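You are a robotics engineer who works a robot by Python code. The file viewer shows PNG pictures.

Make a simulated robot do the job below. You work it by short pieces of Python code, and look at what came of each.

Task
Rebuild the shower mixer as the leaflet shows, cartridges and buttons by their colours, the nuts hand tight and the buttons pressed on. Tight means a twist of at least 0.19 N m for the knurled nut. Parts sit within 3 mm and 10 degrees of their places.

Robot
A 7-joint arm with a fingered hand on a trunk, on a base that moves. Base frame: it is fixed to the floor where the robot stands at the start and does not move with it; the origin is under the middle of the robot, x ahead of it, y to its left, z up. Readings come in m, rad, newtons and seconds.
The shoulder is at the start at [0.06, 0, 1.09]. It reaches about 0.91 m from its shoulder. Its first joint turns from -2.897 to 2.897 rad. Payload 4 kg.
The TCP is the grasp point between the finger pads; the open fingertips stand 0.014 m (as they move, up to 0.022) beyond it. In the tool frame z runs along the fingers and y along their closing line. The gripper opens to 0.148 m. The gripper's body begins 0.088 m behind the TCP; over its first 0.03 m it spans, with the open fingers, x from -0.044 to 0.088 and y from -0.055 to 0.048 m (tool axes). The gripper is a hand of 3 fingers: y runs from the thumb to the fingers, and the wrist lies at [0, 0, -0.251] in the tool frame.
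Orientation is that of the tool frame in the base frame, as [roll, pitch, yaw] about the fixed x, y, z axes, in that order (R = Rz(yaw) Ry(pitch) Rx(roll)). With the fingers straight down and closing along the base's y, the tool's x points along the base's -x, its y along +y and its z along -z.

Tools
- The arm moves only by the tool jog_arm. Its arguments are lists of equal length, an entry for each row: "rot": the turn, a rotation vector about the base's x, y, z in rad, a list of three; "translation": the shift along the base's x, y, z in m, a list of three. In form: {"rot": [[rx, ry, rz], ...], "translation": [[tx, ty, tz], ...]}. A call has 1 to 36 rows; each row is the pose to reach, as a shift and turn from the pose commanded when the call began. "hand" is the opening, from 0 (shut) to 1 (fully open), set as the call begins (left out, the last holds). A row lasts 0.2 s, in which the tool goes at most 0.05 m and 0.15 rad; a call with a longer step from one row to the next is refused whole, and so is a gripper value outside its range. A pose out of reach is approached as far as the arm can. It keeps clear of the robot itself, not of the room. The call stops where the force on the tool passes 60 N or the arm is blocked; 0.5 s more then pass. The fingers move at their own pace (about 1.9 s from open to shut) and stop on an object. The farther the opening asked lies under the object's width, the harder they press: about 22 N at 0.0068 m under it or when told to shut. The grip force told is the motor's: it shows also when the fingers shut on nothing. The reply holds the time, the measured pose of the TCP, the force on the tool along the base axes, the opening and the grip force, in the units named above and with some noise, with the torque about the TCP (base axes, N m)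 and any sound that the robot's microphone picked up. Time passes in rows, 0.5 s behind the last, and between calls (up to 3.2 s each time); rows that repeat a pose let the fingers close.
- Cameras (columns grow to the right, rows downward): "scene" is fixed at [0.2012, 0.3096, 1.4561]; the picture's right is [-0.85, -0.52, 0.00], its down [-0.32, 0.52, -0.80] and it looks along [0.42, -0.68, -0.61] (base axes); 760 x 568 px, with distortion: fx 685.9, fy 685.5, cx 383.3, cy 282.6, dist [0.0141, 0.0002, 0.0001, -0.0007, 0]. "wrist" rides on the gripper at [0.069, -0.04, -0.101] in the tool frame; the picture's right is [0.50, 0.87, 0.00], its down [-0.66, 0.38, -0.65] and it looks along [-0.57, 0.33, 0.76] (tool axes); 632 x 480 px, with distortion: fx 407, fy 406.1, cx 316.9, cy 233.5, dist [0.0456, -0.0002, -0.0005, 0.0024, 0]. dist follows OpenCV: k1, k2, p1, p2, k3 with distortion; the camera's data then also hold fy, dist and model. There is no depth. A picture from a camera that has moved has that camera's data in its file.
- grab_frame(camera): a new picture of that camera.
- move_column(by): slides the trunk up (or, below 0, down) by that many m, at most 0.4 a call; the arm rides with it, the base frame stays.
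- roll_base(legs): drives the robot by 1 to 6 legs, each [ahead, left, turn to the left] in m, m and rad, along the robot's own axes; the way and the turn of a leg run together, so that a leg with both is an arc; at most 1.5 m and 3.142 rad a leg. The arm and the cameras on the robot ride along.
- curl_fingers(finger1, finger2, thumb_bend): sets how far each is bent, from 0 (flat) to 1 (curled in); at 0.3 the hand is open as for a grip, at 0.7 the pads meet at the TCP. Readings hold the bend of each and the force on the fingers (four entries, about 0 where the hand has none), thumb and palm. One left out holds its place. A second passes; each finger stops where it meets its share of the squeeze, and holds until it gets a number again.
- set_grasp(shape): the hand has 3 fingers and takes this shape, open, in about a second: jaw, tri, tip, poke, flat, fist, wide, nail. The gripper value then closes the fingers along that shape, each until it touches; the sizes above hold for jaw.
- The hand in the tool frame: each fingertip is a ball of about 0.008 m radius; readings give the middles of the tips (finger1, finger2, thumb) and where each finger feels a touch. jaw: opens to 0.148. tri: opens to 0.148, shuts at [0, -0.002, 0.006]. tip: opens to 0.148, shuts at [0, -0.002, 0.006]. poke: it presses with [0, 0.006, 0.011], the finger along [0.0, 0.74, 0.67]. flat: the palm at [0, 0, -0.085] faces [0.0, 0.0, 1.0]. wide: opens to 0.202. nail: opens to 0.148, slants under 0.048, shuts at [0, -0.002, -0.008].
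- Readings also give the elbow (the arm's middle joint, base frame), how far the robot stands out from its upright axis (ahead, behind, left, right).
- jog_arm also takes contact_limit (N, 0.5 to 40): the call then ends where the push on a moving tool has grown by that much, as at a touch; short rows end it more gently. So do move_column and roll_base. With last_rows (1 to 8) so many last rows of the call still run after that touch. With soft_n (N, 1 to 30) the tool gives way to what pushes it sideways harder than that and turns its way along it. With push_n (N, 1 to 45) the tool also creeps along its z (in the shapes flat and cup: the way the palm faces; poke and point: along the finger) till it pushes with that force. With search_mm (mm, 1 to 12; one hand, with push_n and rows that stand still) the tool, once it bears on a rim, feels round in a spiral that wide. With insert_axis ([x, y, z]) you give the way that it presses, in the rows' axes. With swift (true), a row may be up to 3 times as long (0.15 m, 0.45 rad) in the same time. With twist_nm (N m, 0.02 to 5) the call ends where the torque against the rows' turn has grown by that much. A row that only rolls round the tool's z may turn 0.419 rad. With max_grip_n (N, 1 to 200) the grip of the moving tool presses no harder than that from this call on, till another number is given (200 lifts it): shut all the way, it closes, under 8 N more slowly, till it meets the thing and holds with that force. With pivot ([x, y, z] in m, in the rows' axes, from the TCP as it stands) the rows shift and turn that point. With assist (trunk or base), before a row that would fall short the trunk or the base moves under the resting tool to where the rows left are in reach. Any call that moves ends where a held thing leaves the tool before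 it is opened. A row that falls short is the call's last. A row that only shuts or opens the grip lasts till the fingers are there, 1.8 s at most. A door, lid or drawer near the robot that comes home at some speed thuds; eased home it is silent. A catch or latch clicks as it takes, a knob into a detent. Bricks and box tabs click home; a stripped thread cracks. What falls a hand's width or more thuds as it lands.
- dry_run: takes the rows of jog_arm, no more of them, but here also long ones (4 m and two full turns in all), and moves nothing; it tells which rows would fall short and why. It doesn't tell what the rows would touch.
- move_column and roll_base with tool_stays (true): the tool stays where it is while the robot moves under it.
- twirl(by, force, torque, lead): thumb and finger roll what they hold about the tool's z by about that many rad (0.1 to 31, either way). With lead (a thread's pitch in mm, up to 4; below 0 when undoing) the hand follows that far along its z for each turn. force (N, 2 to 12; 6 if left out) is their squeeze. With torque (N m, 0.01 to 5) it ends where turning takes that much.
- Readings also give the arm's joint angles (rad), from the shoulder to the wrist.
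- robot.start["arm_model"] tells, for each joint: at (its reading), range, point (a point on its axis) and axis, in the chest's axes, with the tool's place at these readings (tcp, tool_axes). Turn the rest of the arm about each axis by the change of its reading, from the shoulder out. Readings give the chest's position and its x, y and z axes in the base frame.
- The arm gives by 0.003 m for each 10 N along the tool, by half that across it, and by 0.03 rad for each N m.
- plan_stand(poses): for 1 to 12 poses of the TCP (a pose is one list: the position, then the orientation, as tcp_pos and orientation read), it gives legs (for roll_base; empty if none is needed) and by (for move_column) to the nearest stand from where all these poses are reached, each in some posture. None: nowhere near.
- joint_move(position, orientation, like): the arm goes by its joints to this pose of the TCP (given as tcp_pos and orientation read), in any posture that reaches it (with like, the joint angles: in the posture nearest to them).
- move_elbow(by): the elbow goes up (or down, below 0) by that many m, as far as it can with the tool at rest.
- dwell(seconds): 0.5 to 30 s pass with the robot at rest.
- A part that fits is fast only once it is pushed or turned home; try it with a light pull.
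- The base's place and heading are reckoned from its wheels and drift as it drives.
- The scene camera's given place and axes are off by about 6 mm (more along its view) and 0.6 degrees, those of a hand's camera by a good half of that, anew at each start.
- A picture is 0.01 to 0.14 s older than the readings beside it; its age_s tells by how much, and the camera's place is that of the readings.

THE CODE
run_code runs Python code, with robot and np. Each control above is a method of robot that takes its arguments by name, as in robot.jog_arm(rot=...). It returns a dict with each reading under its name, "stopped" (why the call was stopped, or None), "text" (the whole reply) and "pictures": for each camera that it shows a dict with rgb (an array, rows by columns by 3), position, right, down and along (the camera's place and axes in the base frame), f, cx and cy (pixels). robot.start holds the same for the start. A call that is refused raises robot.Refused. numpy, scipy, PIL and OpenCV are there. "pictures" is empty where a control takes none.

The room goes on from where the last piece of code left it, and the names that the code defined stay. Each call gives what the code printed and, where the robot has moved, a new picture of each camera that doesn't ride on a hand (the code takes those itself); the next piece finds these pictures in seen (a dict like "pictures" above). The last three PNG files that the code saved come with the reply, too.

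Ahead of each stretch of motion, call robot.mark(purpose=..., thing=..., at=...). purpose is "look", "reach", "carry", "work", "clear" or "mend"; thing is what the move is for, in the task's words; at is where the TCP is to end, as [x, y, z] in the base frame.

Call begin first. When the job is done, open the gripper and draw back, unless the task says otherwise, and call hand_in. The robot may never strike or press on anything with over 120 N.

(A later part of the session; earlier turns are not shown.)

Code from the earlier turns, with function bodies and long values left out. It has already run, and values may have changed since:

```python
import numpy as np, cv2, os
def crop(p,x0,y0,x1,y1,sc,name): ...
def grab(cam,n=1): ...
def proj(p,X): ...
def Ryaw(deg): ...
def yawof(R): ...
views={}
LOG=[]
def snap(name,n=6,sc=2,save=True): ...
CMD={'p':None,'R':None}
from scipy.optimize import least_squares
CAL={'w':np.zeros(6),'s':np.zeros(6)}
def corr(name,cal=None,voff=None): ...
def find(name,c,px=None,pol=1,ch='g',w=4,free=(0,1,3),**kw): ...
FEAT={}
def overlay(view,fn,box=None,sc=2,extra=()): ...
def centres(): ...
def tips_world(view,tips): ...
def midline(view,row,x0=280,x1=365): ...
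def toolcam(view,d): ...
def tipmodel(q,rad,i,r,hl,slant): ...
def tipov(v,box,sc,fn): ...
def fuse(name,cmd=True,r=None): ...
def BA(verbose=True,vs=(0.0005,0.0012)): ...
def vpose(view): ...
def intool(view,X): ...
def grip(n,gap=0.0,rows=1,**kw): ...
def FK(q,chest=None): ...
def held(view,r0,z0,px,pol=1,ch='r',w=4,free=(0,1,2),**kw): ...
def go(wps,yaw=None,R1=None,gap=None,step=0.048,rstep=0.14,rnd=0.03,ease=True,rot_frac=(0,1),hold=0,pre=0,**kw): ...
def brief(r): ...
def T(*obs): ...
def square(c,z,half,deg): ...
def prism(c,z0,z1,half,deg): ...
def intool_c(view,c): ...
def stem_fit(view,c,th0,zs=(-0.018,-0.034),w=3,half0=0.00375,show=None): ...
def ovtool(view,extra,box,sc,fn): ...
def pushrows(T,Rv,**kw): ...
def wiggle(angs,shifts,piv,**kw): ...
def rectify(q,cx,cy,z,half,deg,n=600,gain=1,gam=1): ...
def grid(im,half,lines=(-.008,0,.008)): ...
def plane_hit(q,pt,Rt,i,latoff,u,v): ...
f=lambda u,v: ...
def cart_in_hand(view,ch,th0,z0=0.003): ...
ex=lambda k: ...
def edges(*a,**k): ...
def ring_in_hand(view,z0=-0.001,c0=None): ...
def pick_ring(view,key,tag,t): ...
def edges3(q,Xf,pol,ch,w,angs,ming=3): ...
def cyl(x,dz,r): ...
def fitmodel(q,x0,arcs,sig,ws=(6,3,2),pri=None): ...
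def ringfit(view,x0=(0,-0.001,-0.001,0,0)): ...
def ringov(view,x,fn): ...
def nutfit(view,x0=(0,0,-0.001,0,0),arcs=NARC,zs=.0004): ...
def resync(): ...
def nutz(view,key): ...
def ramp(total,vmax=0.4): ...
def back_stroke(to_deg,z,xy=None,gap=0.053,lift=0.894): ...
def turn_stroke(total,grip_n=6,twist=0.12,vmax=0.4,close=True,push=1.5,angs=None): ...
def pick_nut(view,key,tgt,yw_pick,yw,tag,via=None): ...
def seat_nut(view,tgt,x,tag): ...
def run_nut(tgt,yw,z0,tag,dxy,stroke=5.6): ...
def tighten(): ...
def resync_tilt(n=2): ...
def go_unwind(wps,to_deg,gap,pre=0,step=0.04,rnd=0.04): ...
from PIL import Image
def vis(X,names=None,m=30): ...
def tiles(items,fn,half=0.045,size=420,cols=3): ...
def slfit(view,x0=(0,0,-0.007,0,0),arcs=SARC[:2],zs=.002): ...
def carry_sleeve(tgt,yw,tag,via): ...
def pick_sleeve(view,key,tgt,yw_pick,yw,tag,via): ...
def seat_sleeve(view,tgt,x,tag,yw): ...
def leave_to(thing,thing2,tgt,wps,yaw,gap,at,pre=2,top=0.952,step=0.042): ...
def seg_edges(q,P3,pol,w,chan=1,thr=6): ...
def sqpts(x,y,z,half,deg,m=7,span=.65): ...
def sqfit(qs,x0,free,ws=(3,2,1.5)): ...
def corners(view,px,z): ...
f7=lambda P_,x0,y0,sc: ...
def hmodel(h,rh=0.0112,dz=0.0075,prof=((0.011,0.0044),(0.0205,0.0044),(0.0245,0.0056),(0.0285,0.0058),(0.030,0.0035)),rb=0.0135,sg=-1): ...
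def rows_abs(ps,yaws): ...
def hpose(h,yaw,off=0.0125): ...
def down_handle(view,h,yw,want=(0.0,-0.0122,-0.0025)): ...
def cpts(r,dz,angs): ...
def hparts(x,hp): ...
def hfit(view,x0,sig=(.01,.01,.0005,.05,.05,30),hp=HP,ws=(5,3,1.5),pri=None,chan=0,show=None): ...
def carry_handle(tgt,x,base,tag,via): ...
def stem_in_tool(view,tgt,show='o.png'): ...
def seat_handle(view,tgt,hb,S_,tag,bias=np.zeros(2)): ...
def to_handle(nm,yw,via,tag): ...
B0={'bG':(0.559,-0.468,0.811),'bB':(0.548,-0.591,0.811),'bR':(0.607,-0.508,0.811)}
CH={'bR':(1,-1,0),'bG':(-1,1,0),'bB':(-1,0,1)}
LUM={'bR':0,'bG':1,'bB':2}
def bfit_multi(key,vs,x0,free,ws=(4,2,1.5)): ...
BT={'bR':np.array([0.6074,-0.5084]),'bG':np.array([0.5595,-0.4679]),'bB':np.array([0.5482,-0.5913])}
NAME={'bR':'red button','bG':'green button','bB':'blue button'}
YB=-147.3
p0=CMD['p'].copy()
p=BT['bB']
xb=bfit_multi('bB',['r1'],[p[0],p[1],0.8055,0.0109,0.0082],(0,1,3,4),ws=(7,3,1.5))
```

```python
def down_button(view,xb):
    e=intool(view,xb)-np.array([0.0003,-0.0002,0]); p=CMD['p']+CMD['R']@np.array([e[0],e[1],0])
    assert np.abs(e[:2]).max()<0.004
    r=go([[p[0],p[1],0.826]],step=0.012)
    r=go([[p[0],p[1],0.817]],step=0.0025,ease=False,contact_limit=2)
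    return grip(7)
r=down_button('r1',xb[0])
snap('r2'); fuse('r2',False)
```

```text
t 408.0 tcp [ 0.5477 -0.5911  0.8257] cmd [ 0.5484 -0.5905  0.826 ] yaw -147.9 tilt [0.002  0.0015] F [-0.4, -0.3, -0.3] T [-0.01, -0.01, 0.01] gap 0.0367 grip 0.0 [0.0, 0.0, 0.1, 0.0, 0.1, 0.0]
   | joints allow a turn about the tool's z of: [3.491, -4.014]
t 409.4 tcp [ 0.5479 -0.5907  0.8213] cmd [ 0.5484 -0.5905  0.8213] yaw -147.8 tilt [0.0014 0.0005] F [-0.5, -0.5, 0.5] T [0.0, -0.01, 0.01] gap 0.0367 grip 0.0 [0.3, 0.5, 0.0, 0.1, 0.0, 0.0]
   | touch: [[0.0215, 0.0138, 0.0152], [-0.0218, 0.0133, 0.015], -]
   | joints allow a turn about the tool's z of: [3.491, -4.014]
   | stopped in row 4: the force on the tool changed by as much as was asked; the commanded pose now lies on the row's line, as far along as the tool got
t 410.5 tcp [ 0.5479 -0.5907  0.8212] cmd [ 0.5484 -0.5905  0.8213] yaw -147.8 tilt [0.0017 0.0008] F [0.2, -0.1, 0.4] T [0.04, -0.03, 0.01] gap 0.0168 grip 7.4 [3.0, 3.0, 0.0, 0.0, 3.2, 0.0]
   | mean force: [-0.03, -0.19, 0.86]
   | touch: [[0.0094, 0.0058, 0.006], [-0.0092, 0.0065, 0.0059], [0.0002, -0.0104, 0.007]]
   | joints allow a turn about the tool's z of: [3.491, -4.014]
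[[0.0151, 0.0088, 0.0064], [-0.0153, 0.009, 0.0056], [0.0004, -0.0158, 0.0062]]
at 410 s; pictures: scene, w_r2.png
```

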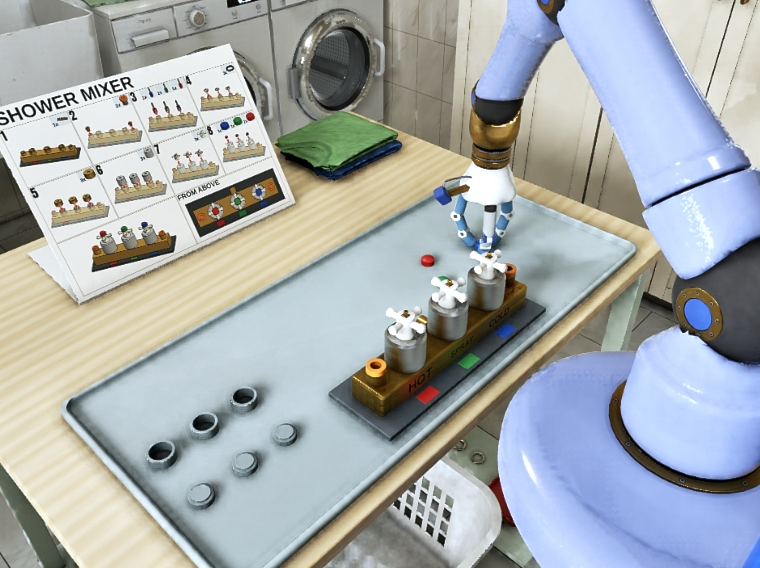

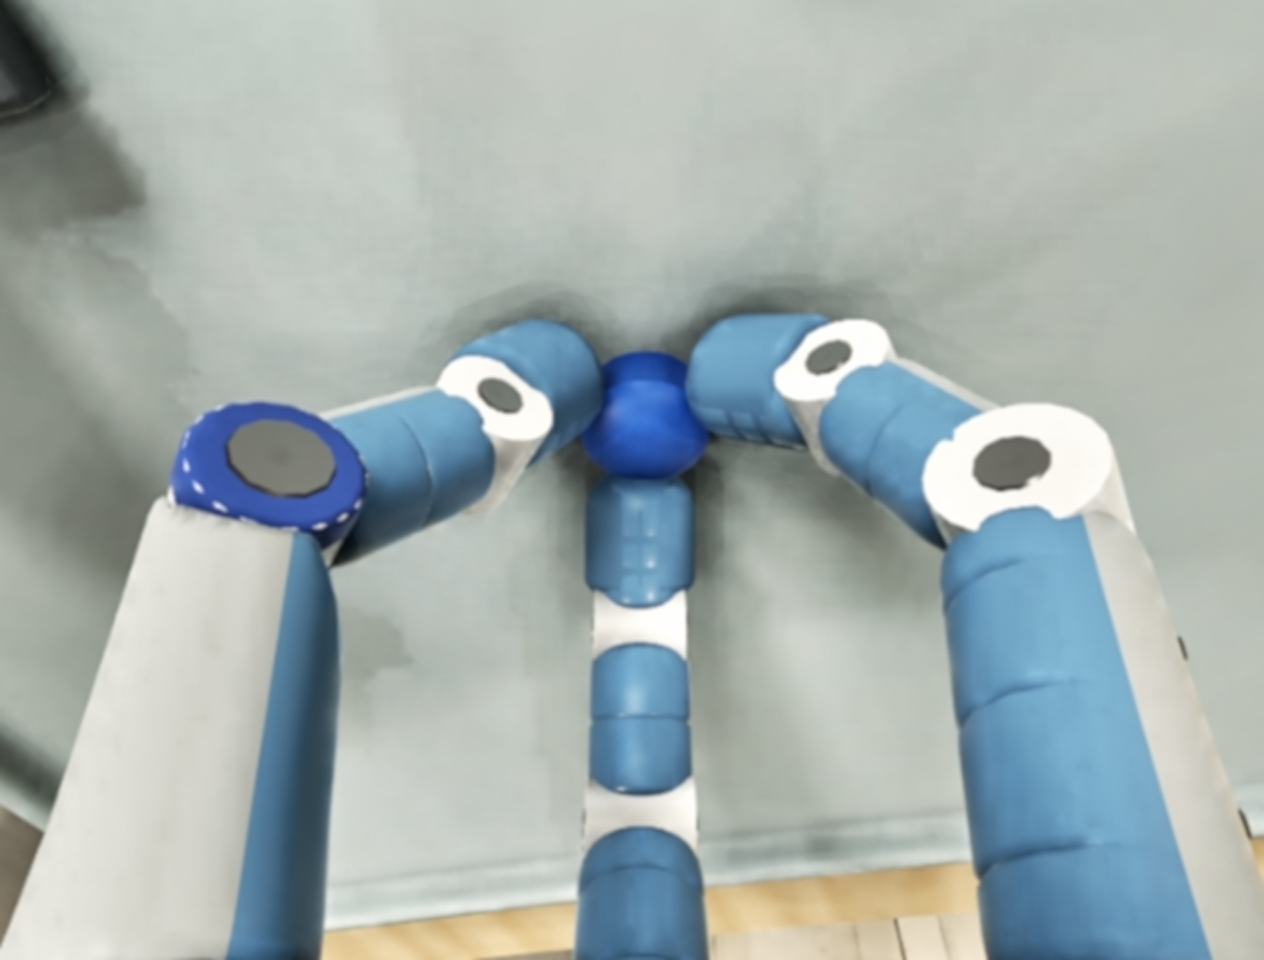

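```python
def bparts(x,key,r=0.0109,h=0.0083):
    R=cv2.Rodrigues(np.array([x[3],x[4],0.]))[0]
    parts=[(cpts(r,0,-30+np.arange(-42,43,4.)),-1,CH[key]),(cpts(r,-h,-30+np.arange(-36,37,4.)),-1,LUM[key]),(cpts(r,-h,np.r_[np.arange(72,122,5.),np.arange(180,232,5.)]),-1,CH[key])]
    return [(P_@R.T+x[:3],pol,ch) for P_,pol,ch in parts]
def bheld(view,key,x0,sig=(.005,.005,.0005,.05,.05),ws=(5,3,1.5),show=None):
    q=toolcam(view,CAL['w']); x=np.array(x0,float); pri=np.array([0,0,x0[2],0,0.]); sig=np.array(sig)
    for w in ws:
        E=[seg_edges(q,P_,pol,w,chan=ch,thr=3) for P_,pol,ch in bparts(x,key)]
        def f(x): return np.concatenate([((proj(q,P_[e[:,0].astype(int),0])-e[:,1:3])*e[:,3:]).sum(1) for (P_,pol,ch),e in zip(bparts(x,key),E) if len(e)]+[(x-pri)/sig])
        s=least_squares(f,x,loss='soft_l1',f_scale=.25,x_scale=[1e-3]*3+[.03,.03]); x=s.x
    if show:
        x0_,y0_,sc=270,160,10; ovtool(view,[cyl(x,dz,0.0109)(np.arange(0,360,6.)) for dz in (0,-0.0083)],(x0_,y0_,370,260),sc,show); im=np.array(Image.open(show))
        for e in E:
            for u in e[:,1:3]: cv2.circle(im,tuple(np.round((u-[x0_,y0_]+.5)*sc-.5).astype(int).tolist()),2,(255,255,0),-1)
        Image.fromarray(im).save(show)
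    return x,[len(e) for e in E],round(float(s.fun[:-5].std()),2)
x0=bheld('r2','bB',[0.0003,0,0.0155,0,0],show='o0.png'); print(x0)
def lift_button(key,tgt,tag,x0):
    t=FEAT[tgt]; p=CMD['p'].copy()
    robot.mark(purpose='carry',thing=NAME[key],at=[float(t[0]),float(t[1]),0.94])
    r=go([[p[0],p[1],0.842]],step=0.007,max_grip_n=10)
    snap(tag,save=False); fuse(tag); x=bheld(tag,key,x0,show='o.png'); print(x)
    ok=(not r['stopped']) and r['finger_gap']>0.012 and min(np.array(r['finger forces'])[[0,1,4]])>2 and np.abs(x[0][3:]).max()<0.06 and x[2]<0.6
    return x,ok
def carry_button(key,tgt,tag,x,via):
    t=FEAT[tgt]; p=CMD['p'].copy(); off=Ryaw(YB)@np.r_[x[:2],0]; g=t[:2]-off[:2]
    r=go([[p[0],p[1],0.90]]+via+[[g[0],g[1],0.992],[g[0],g[1],0.971]],yaw=YB,rnd=0.03,step=0.036)
    snap(tag); fuse(tag); x=bheld(tag,key,x,show='o.png'); print(x); return x
x,ok=lift_button('bB','cold','r3',x0[0]); print(ok)
if ok: x=carry_button('bB','cold','r4',x[0],[[0.505,-0.495,0.985]])
```

```text
(array([ 0.0006,  0.0003,  0.014 , -0.0056,  0.0152]), [22, 18, 21], 0.22)
t 411.8 tcp [ 0.5474 -0.5916  0.8421] cmd [ 0.5484 -0.5905  0.842 ] yaw -147.9 tilt [0.0016 0.0009] F [-0.9, -0.1, 0.0] T [-0.02, 0.0, -0.03] gap 0.0176 grip 9.5 [9.5, 10.1, 0.0, 0.1, 9.0, 0.0]
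   | touch: [[0.0085, 0.0057, 0.0056], [-0.0098, 0.0066, 0.0056], [-0.0002, -0.0109, 0.0065]]
   | joints allow a turn about the tool's z of: [3.491, -4.014]
(array([0.0003, 0.0003, 0.014 , 0.0347, 0.0432]), [21, 13, 20], 0.35)
True
t 414.5 tcp [ 0.4686 -0.4138  0.9702] cmd [ 0.4684 -0.4147  0.971 ] yaw -147.9 tilt [-0.0006  0.0015] F [-0.5, -0.2, 0.0] T [-0.02, -0.02, 0.05] gap 0.0176 grip 9.5 [9.8, 9.9, 0.0, 0.0, 8.2, 0.0]
   | touch: [[0.0093, 0.0072, 0.0065], [-0.0096, 0.0063, 0.006], [0.0005, -0.0091, 0.005]]
   | joints allow a turn about the tool's z of: [2.618, -3.491]
(array([0.0004, 0.0007, 0.0141, 0.0323, 0.0123]), [21, 5, 21], 0.41)
at 414 s; pictures: scene, o0.png, w_r4.png, o.png
```

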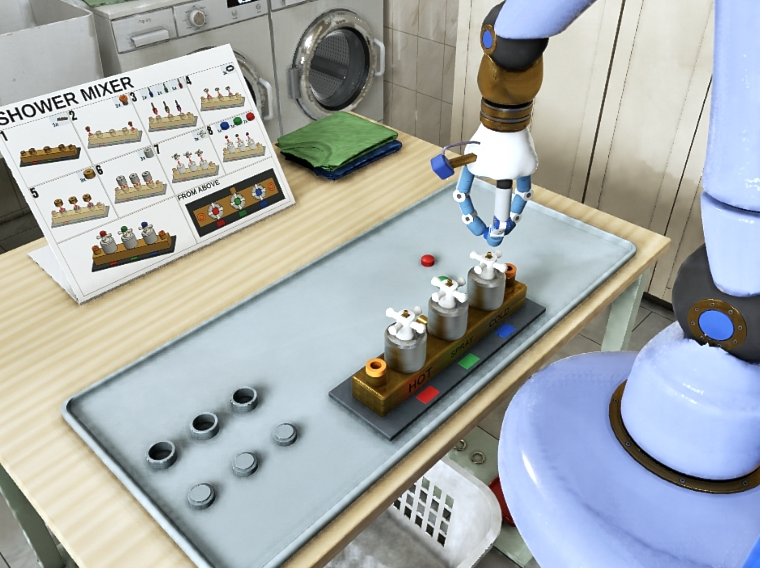

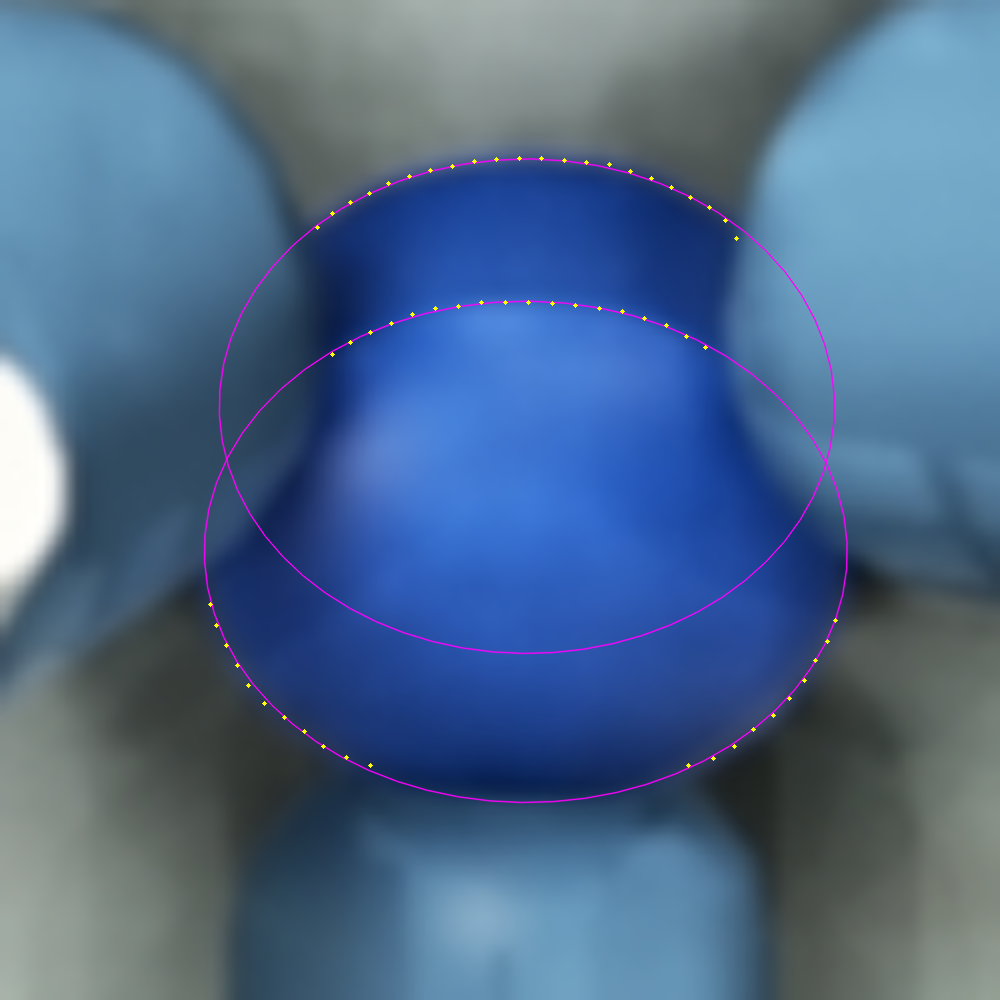

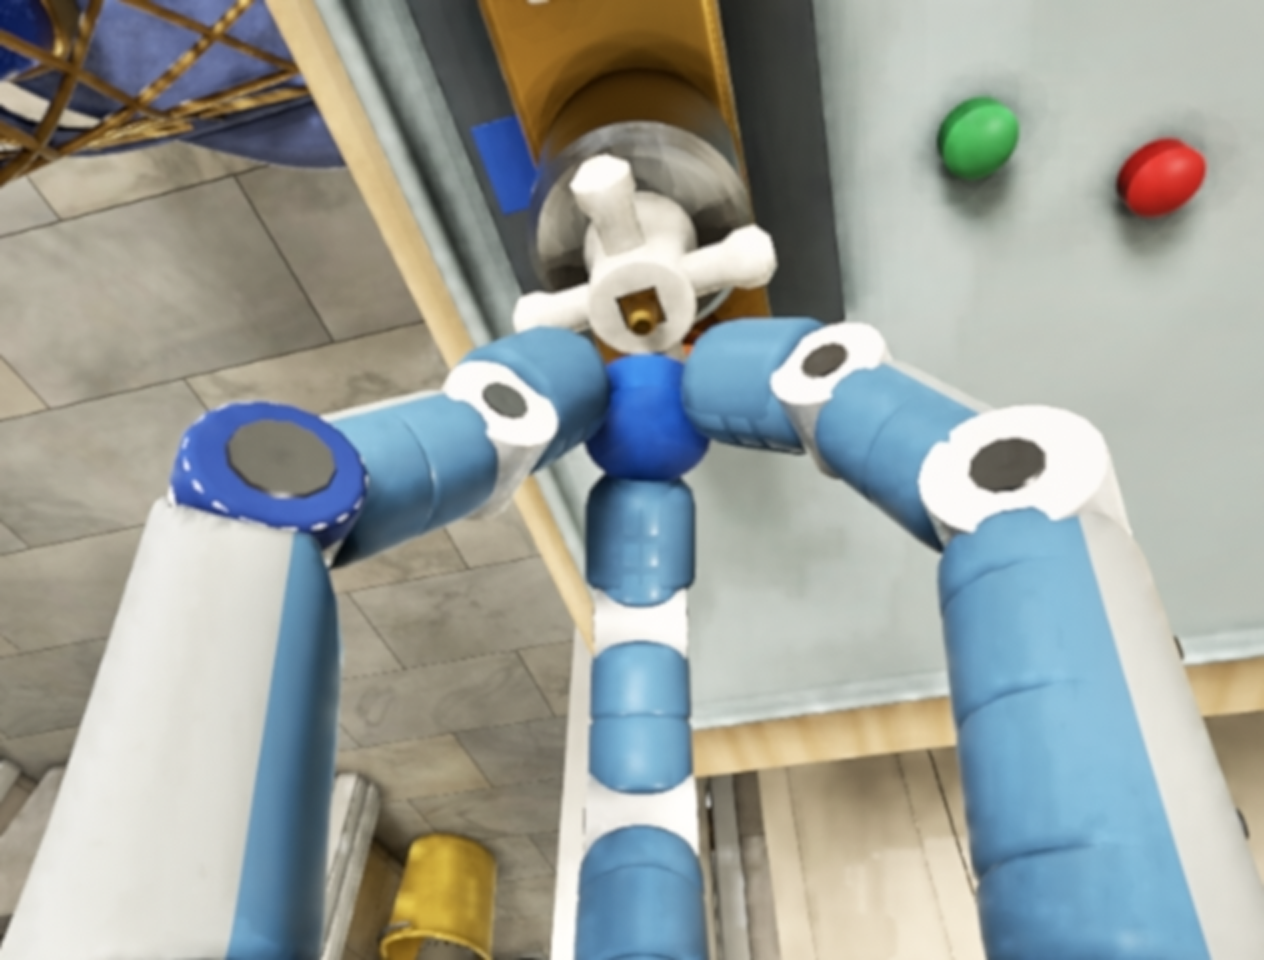

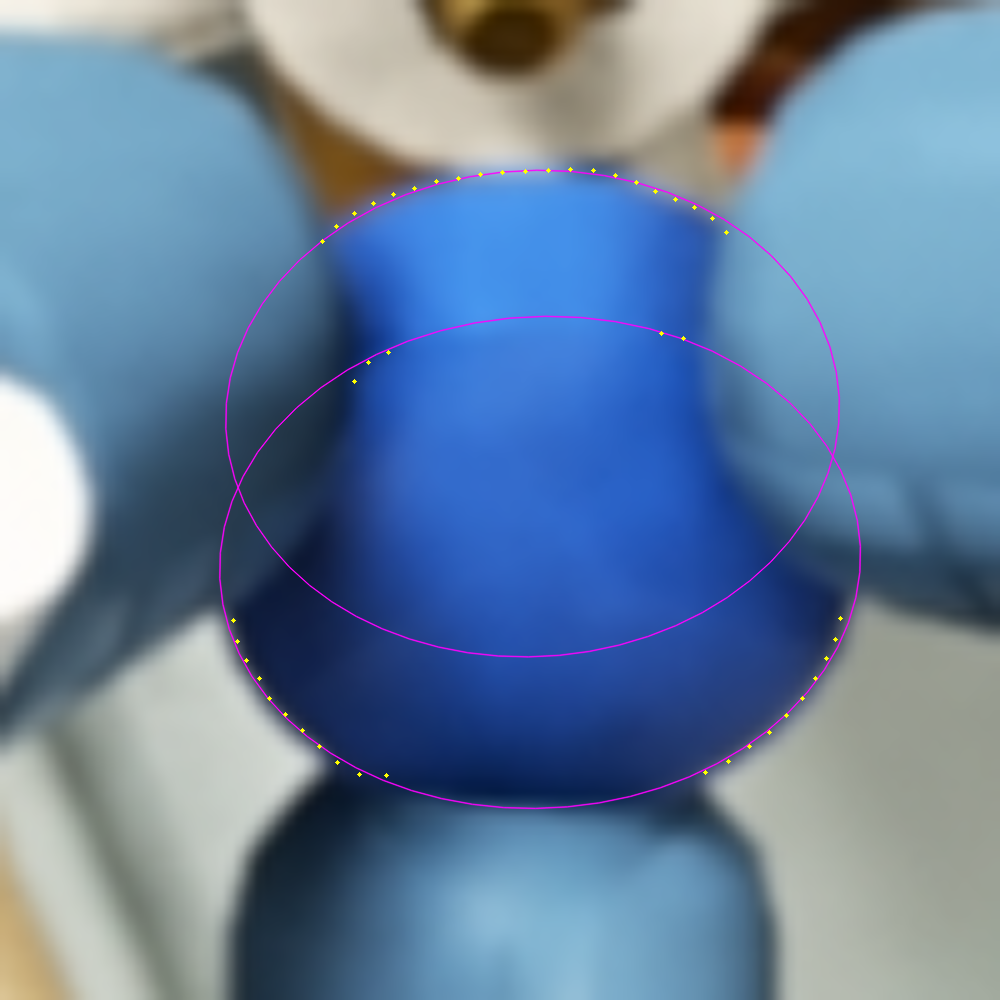

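```python
def pin_in_tool(view,tgt,show='o2.png'):
    t=FEAT[tgt]; yv=yawof(vpose(view)[1])
    e1=intool(view,np.r_[t[:2],0.925])
    sq=sqfit([corr(view)],[t[0],t[1],0.925,0.0042,78.],(0,1,4),ws=(5,3,1.5)); a=intool(view,sq[0]); print('pose',e1,'square',a,sq)
    hf=hfit(view,np.r_[a,0,0,(yv+180-sq[0][4])%90],sig=(.01,.01,.0002,.003,.003,30)); print('handle',hf)
    c,pts,e=find(view,[sq[0][0],sq[0][1],0.9315,0.0017],pol=1,ch='r',w=2.5,free=(0,1)); b=intool(view,c); print('tip',b,len(pts),e.std())
    if show: ovtool(view,[square(a,a[2],0.0042,hf[0][5]),np.r_[a,0.011],np.r_[b,0.0017],np.r_[b[:2],a[2],0.003],np.r_[b[:2],b[2]+0.0013,0.003]],(285,115,360,190),13,show)
    return e1,a,hf[0][:3],b
Pn=pin_in_tool('r4','cold')
for v in ('r2','r3','r4'): print(v,bheld(v,'bB',[0.0003,0,0.0151,0,0],sig=(.005,.005,.00002,.005,.005)))
```

```text
pose [-0.0001  0.0007  0.0455] square [ 0.001  -0.0006  0.0455] (array([ 0.469 , -0.413 ,  0.925 ,  0.0042, 80.7209]), [23], 0.16)
handle (array([ 0.001 , -0.0006,  0.0455, -0.0001, -0.0058, 41.3089]), array([ 0.0008, -0.0006,  0.075 ]), [23, 22, 21], 0.27)
tip [ 0.0009 -0.0003  0.039 ] 52 0.36952300415433337
r2 (array([-0.0002,  0.0007,  0.0151, -0.0001,  0.0006]), [22, 18, 21], 0.31)
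r3 (array([-0.0007,  0.0009,  0.0151,  0.0005,  0.0098]), [21, 12, 21], 0.52)
r4 (array([-0.0004,  0.0012,  0.0151, -0.0001, -0.0002]), [21, 4, 21], 0.45)
at 414 s; pictures: o2.png
```

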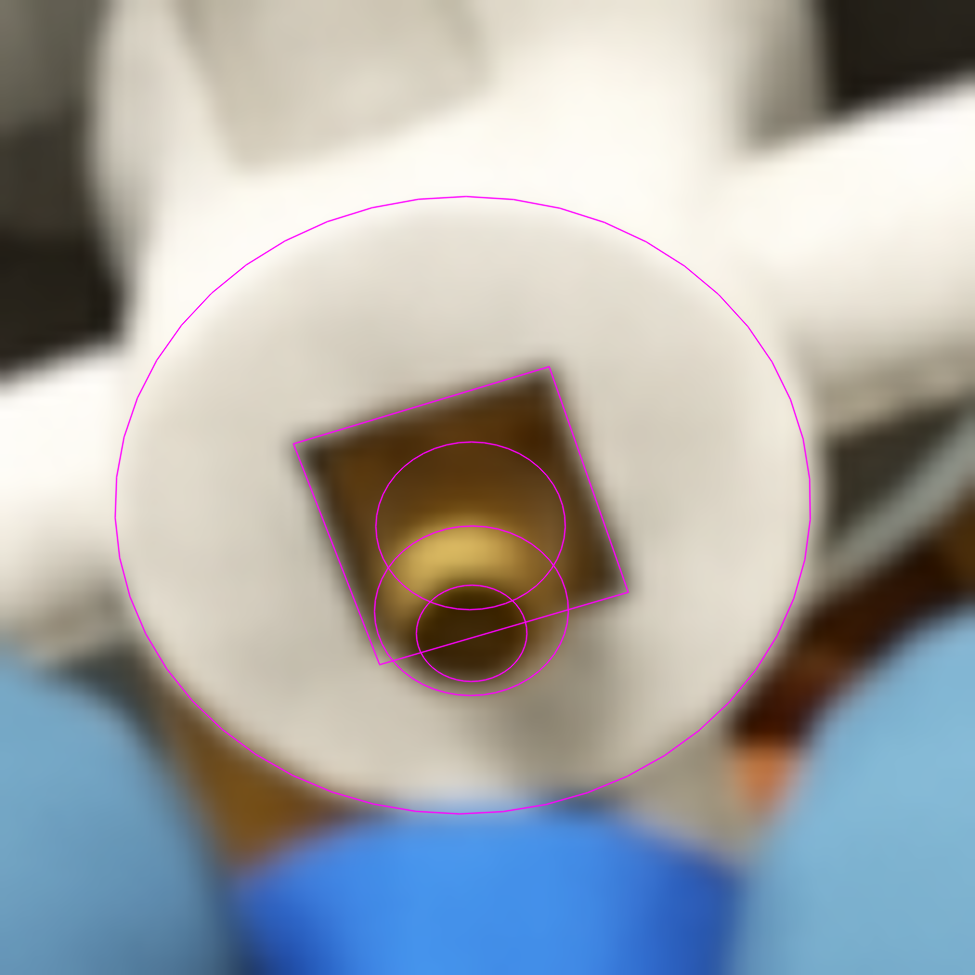

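```python
def lower_button(key,tgt,pin,bx,tag):
    e=np.array(pin[:2])-np.array(bx[:2]); print('shift',e); assert np.abs(e).max()<0.003
    p=CMD['p']+CMD['R']@np.r_[e,0]
    r=go([[p[0],p[1],0.9505]],step=0.009)
    r=go([[p[0],p[1],0.936]],step=0.0025,ease=False,contact_limit=3)
    print(r['text'].splitlines()[-2:])
    snap(tag); fuse(tag,False); x=bheld(tag,key,[bx[0],bx[1],0.0148,0,0],show='o.png'); print(x); return r
r=lower_button('bB','cold',(0.0009,-0.0004),(-0.0001,0.0010),'r5')
```

```text
shift [ 0.001  -0.0014]
t 415.4 tcp [ 0.4674 -0.4137  0.9497] cmd [ 0.4684 -0.4129  0.9505] yaw -147.9 tilt [0.0013 0.001 ] F [-1.0, -0.6, -0.1] T [0.03, 0.01, 0.0] gap 0.0177 grip 10.2 [9.9, 10.1, 0.0, 0.0, 7.9, 0.0]
   | touch: [[0.009, 0.0075, 0.0062], [-0.0103, 0.0055, 0.0063], [0.0, -0.0103, 0.0056]]
   | joints allow a turn about the tool's z of: [3.491, -3.491]
t 416.9 tcp [ 0.4676 -0.4138  0.9436] cmd [ 0.4684 -0.4129  0.9436] yaw -148.0 tilt [ 0.0005 -0.0002] F [-0.1, -0.4, 0.8] T [-0.01, 0.01, -0.02] gap 0.017 grip 9.6 [7.8, 6.9, 0.0, 0.0, 6.2, 0.1]
   | touch: [[0.0088, 0.0062, 0.0062], [-0.0078, 0.0066, 0.0067], [-0.0003, -0.009, 0.0054]]
   | joints allow a turn about the tool's z of: [3.491, -3.665]
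   | stopped in row 5: the force on the tool changed by as much as was asked; the commanded pose now lies on the row's line, as far along as the tool got
['chest axes: [[0.9775, -0.2111, 0.0], [0.2111, 0.9775, 0.0], [0.0, 0.0, 1.0]]', "stopped in row 5: the force on the tool changed by as much as was asked; the commanded pose now lies on the row's line, as far along as the tool got"]
(array([ 0.002 , -0.0003,  0.0148,  0.1156,  0.2009]), [19, 1, 13], 0.27)
at 417 s; pictures: scene, w_r5.png, o.png
```

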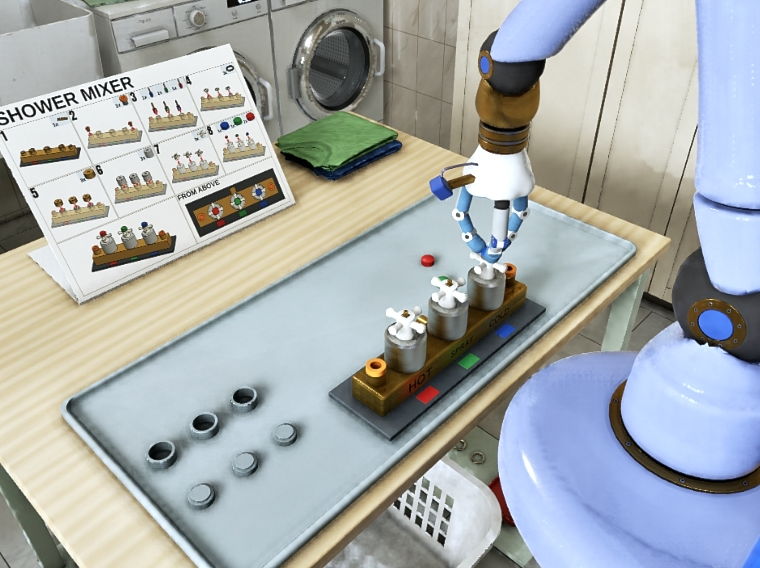

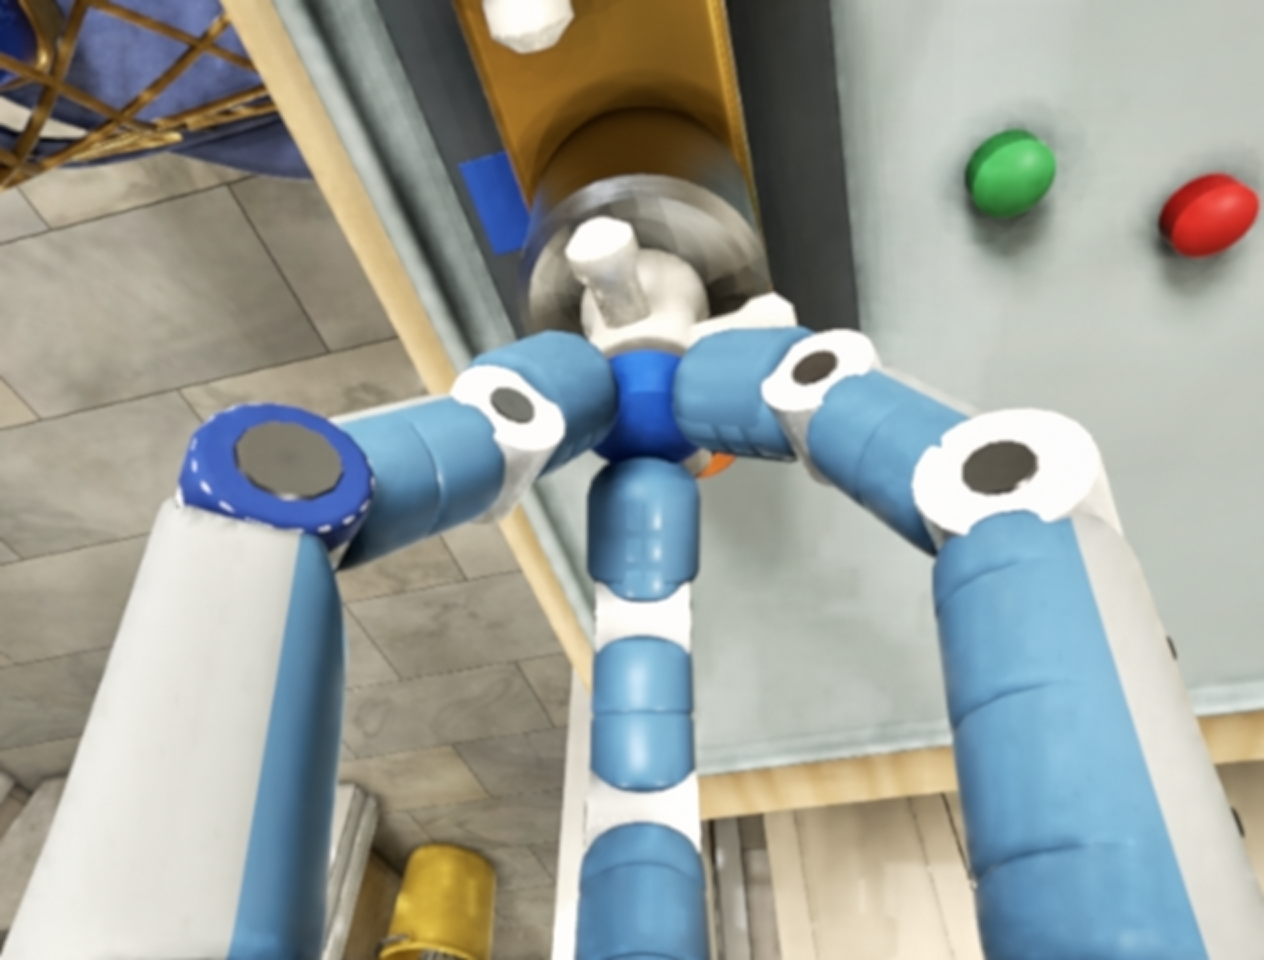

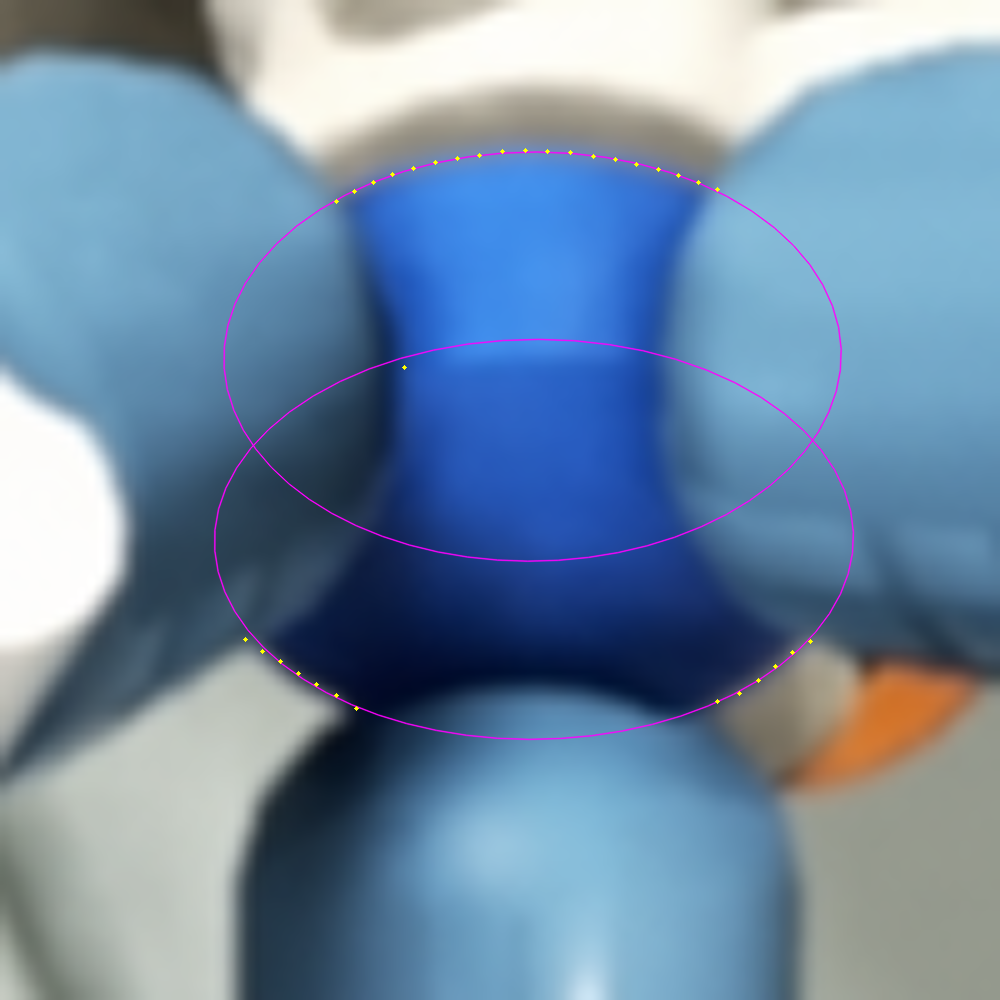

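```python
def bparts2(x,key,r=0.0109,h=0.0083,rim=1,far=None):
    R=cv2.Rodrigues(np.array([x[3],x[4],0.]))[0]
    parts=[(cpts(r,0,-30+np.arange(-32,33,3.)),-1,CH[key]),(cpts(r,-h,-30+np.arange(-20,21,2.5)),rim,LUM[key]),(cpts(r,-h,np.r_[np.arange(92,116,3.),np.arange(184,208,3.)] if far is None else far),-1,CH[key])]
    return [(P_@R.T+x[:3],pol,ch) for P_,pol,ch in parts]
def bheld2(view,key,x0,sig,pri,ws=(4,2.5,1.5),show=None,extra=(),**kw):
    q=toolcam(view,CAL['w']); x=np.array(x0,float); pri=np.array(pri,float); sig=np.array(sig)
    for w in ws:
        E=[seg_edges(q,P_,pol,w,chan=ch,thr=2) for P_,pol,ch in bparts2(x,key,**kw)]
        def f(x): return np.concatenate([((proj(q,P_[e[:,0].astype(int),0])-e[:,1:3])*e[:,3:]).sum(1) for (P_,pol,ch),e in zip(bparts2(x,key,**kw),E) if len(e)]+[(x-pri)/sig])
        s=least_squares(f,x,loss='soft_l1',f_scale=.25,x_scale=[1e-3]*3+[.03,.03]); x=s.x
    if show:
        x0_,y0_,sc=260,100,7; ovtool(view,[cyl(x,dz,0.0109)(np.arange(0,360,6.)) for dz in (0,-0.0083)]+list(extra),(x0_,y0_,400,260),sc,show); im=np.array(Image.open(show))
        for e in E:
            for u in e[:,1:3]: cv2.circle(im,tuple(np.round((u-[x0_,y0_]+.5)*sc-.5).astype(int).tolist()),2,(255,255,0),-1)
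        Image.fromarray(im).save(show)
    return x,[len(e) for e in E],round(float(s.fun[:-5].std()),2)
hubz=vpose('r5')[0][2]-0.925; print('hub z in tool',hubz)
c=held('r5',0.011,hubz,None,pol=1,ch='r',w=4,free=(0,1),a0=-30-35,a1=-30+35); print('hub',c)
for zp in (0.013,0.0145,0.016):
    print(bheld2('r5','bB',[0.002,-0.0003,zp,0.13,0.23],(.005,.005,.0002,.5,.5),[0,0,zp,0,0],show='o.png' if zp==0.0145 else None,extra=[c[0]]))
print(bheld2('r5','bB',[0.002,-0.0003,0.0145,0.13,0.23],(.005,.005,.01,.5,.5),[0,0,0.0145,0,0]))
print(LOG[-1][0]['fingertips'],LOG[-2][0]['fingertips'])
g=grab('scene',10); crop(g,450,215,540,305,11,'s.png')
```

```text
hub z in tool 0.018627822970515906
hub (array([0.0006, 0.0008, 0.0186, 0.011 ]), 60, 0.09)
(array([ 0.0034, -0.0011,  0.013 ,  0.149 ,  0.2493]), [22, 16, 16], 0.23)
(array([ 0.003 , -0.0008,  0.0137,  0.1458,  0.2437]), [22, 16, 16], 0.3)
(array([ 0.003 , -0.0008,  0.0137,  0.1455,  0.2439]), [22, 16, 16], 0.3)
(array([ 0.0039, -0.0014,  0.0123,  0.1511,  0.2535]), [22, 16, 16], 0.21)
[[0.0124, 0.0086, 0.0052], [-0.0108, 0.0076, 0.0043], [-0.0005, -0.0134, 0.0049]] [[0.0133, 0.0083, 0.0063], [-0.015, 0.009, 0.0068], [0.0004, -0.0154, 0.0047]]
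at 417 s; pictures: o.png, s.png
```

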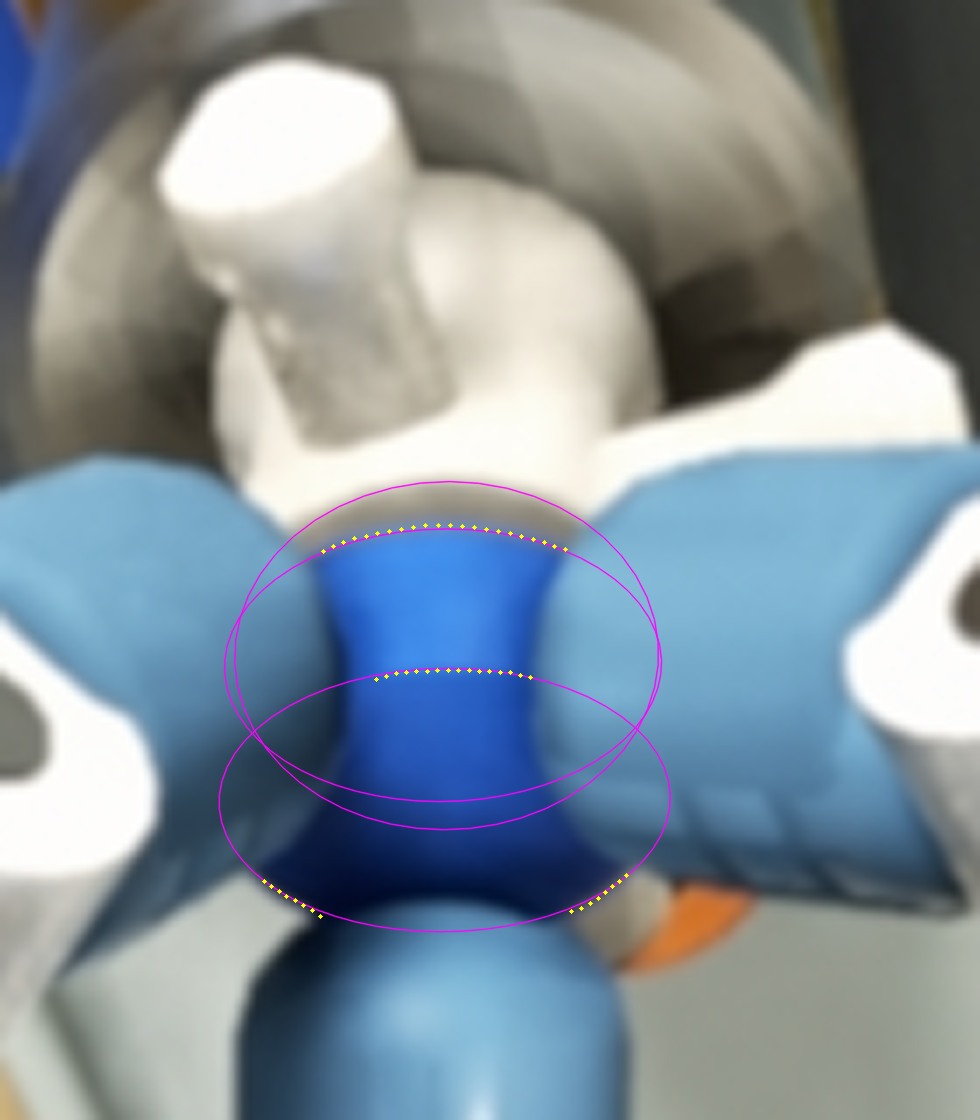

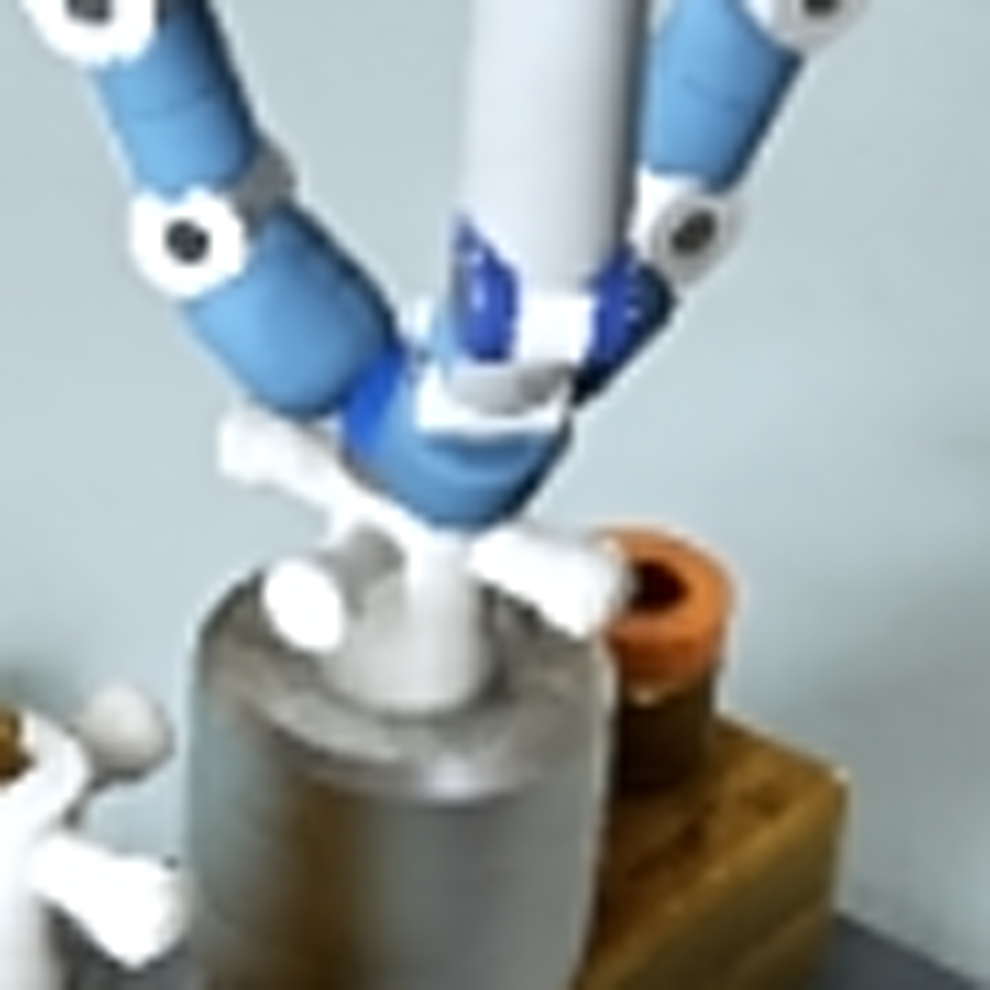

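```python
robot.mark(purpose='mend',thing='blue button',at=[float(a) for a in CMD['p']])
r=robot.jog_arm(rot=[[0,0,0]]*2,translation=[[0,0,0]]*2,hand=0.027/0.148); brief(r); print(r['fingertips'])
snap('r6'); fuse('r6')
crop(views['r6'],260,100,400,260,7,'o.png')
```

```text
t 418.5 tcp [ 0.4676 -0.4136  0.9434] cmd [ 0.4684 -0.4129  0.9436] yaw -148.0 tilt [ 0.0013 -0.0001] F [-0.6, -0.1, 0.4] T [-0.01, 0.06, -0.01] gap 0.0274 grip 0.1 [0.0, 0.1, 0.0, 0.0, 0.1, 0.0]
   | mean force: [-0.04, -0.11, 0.76]
   | joints allow a turn about the tool's z of: [3.491, -3.665]
[[0.0187, 0.01, 0.0062], [-0.0176, 0.0112, 0.0051], [0.0, -0.0204, 0.0056]]
at 418 s; pictures: scene, w_r6.png, o.png
```

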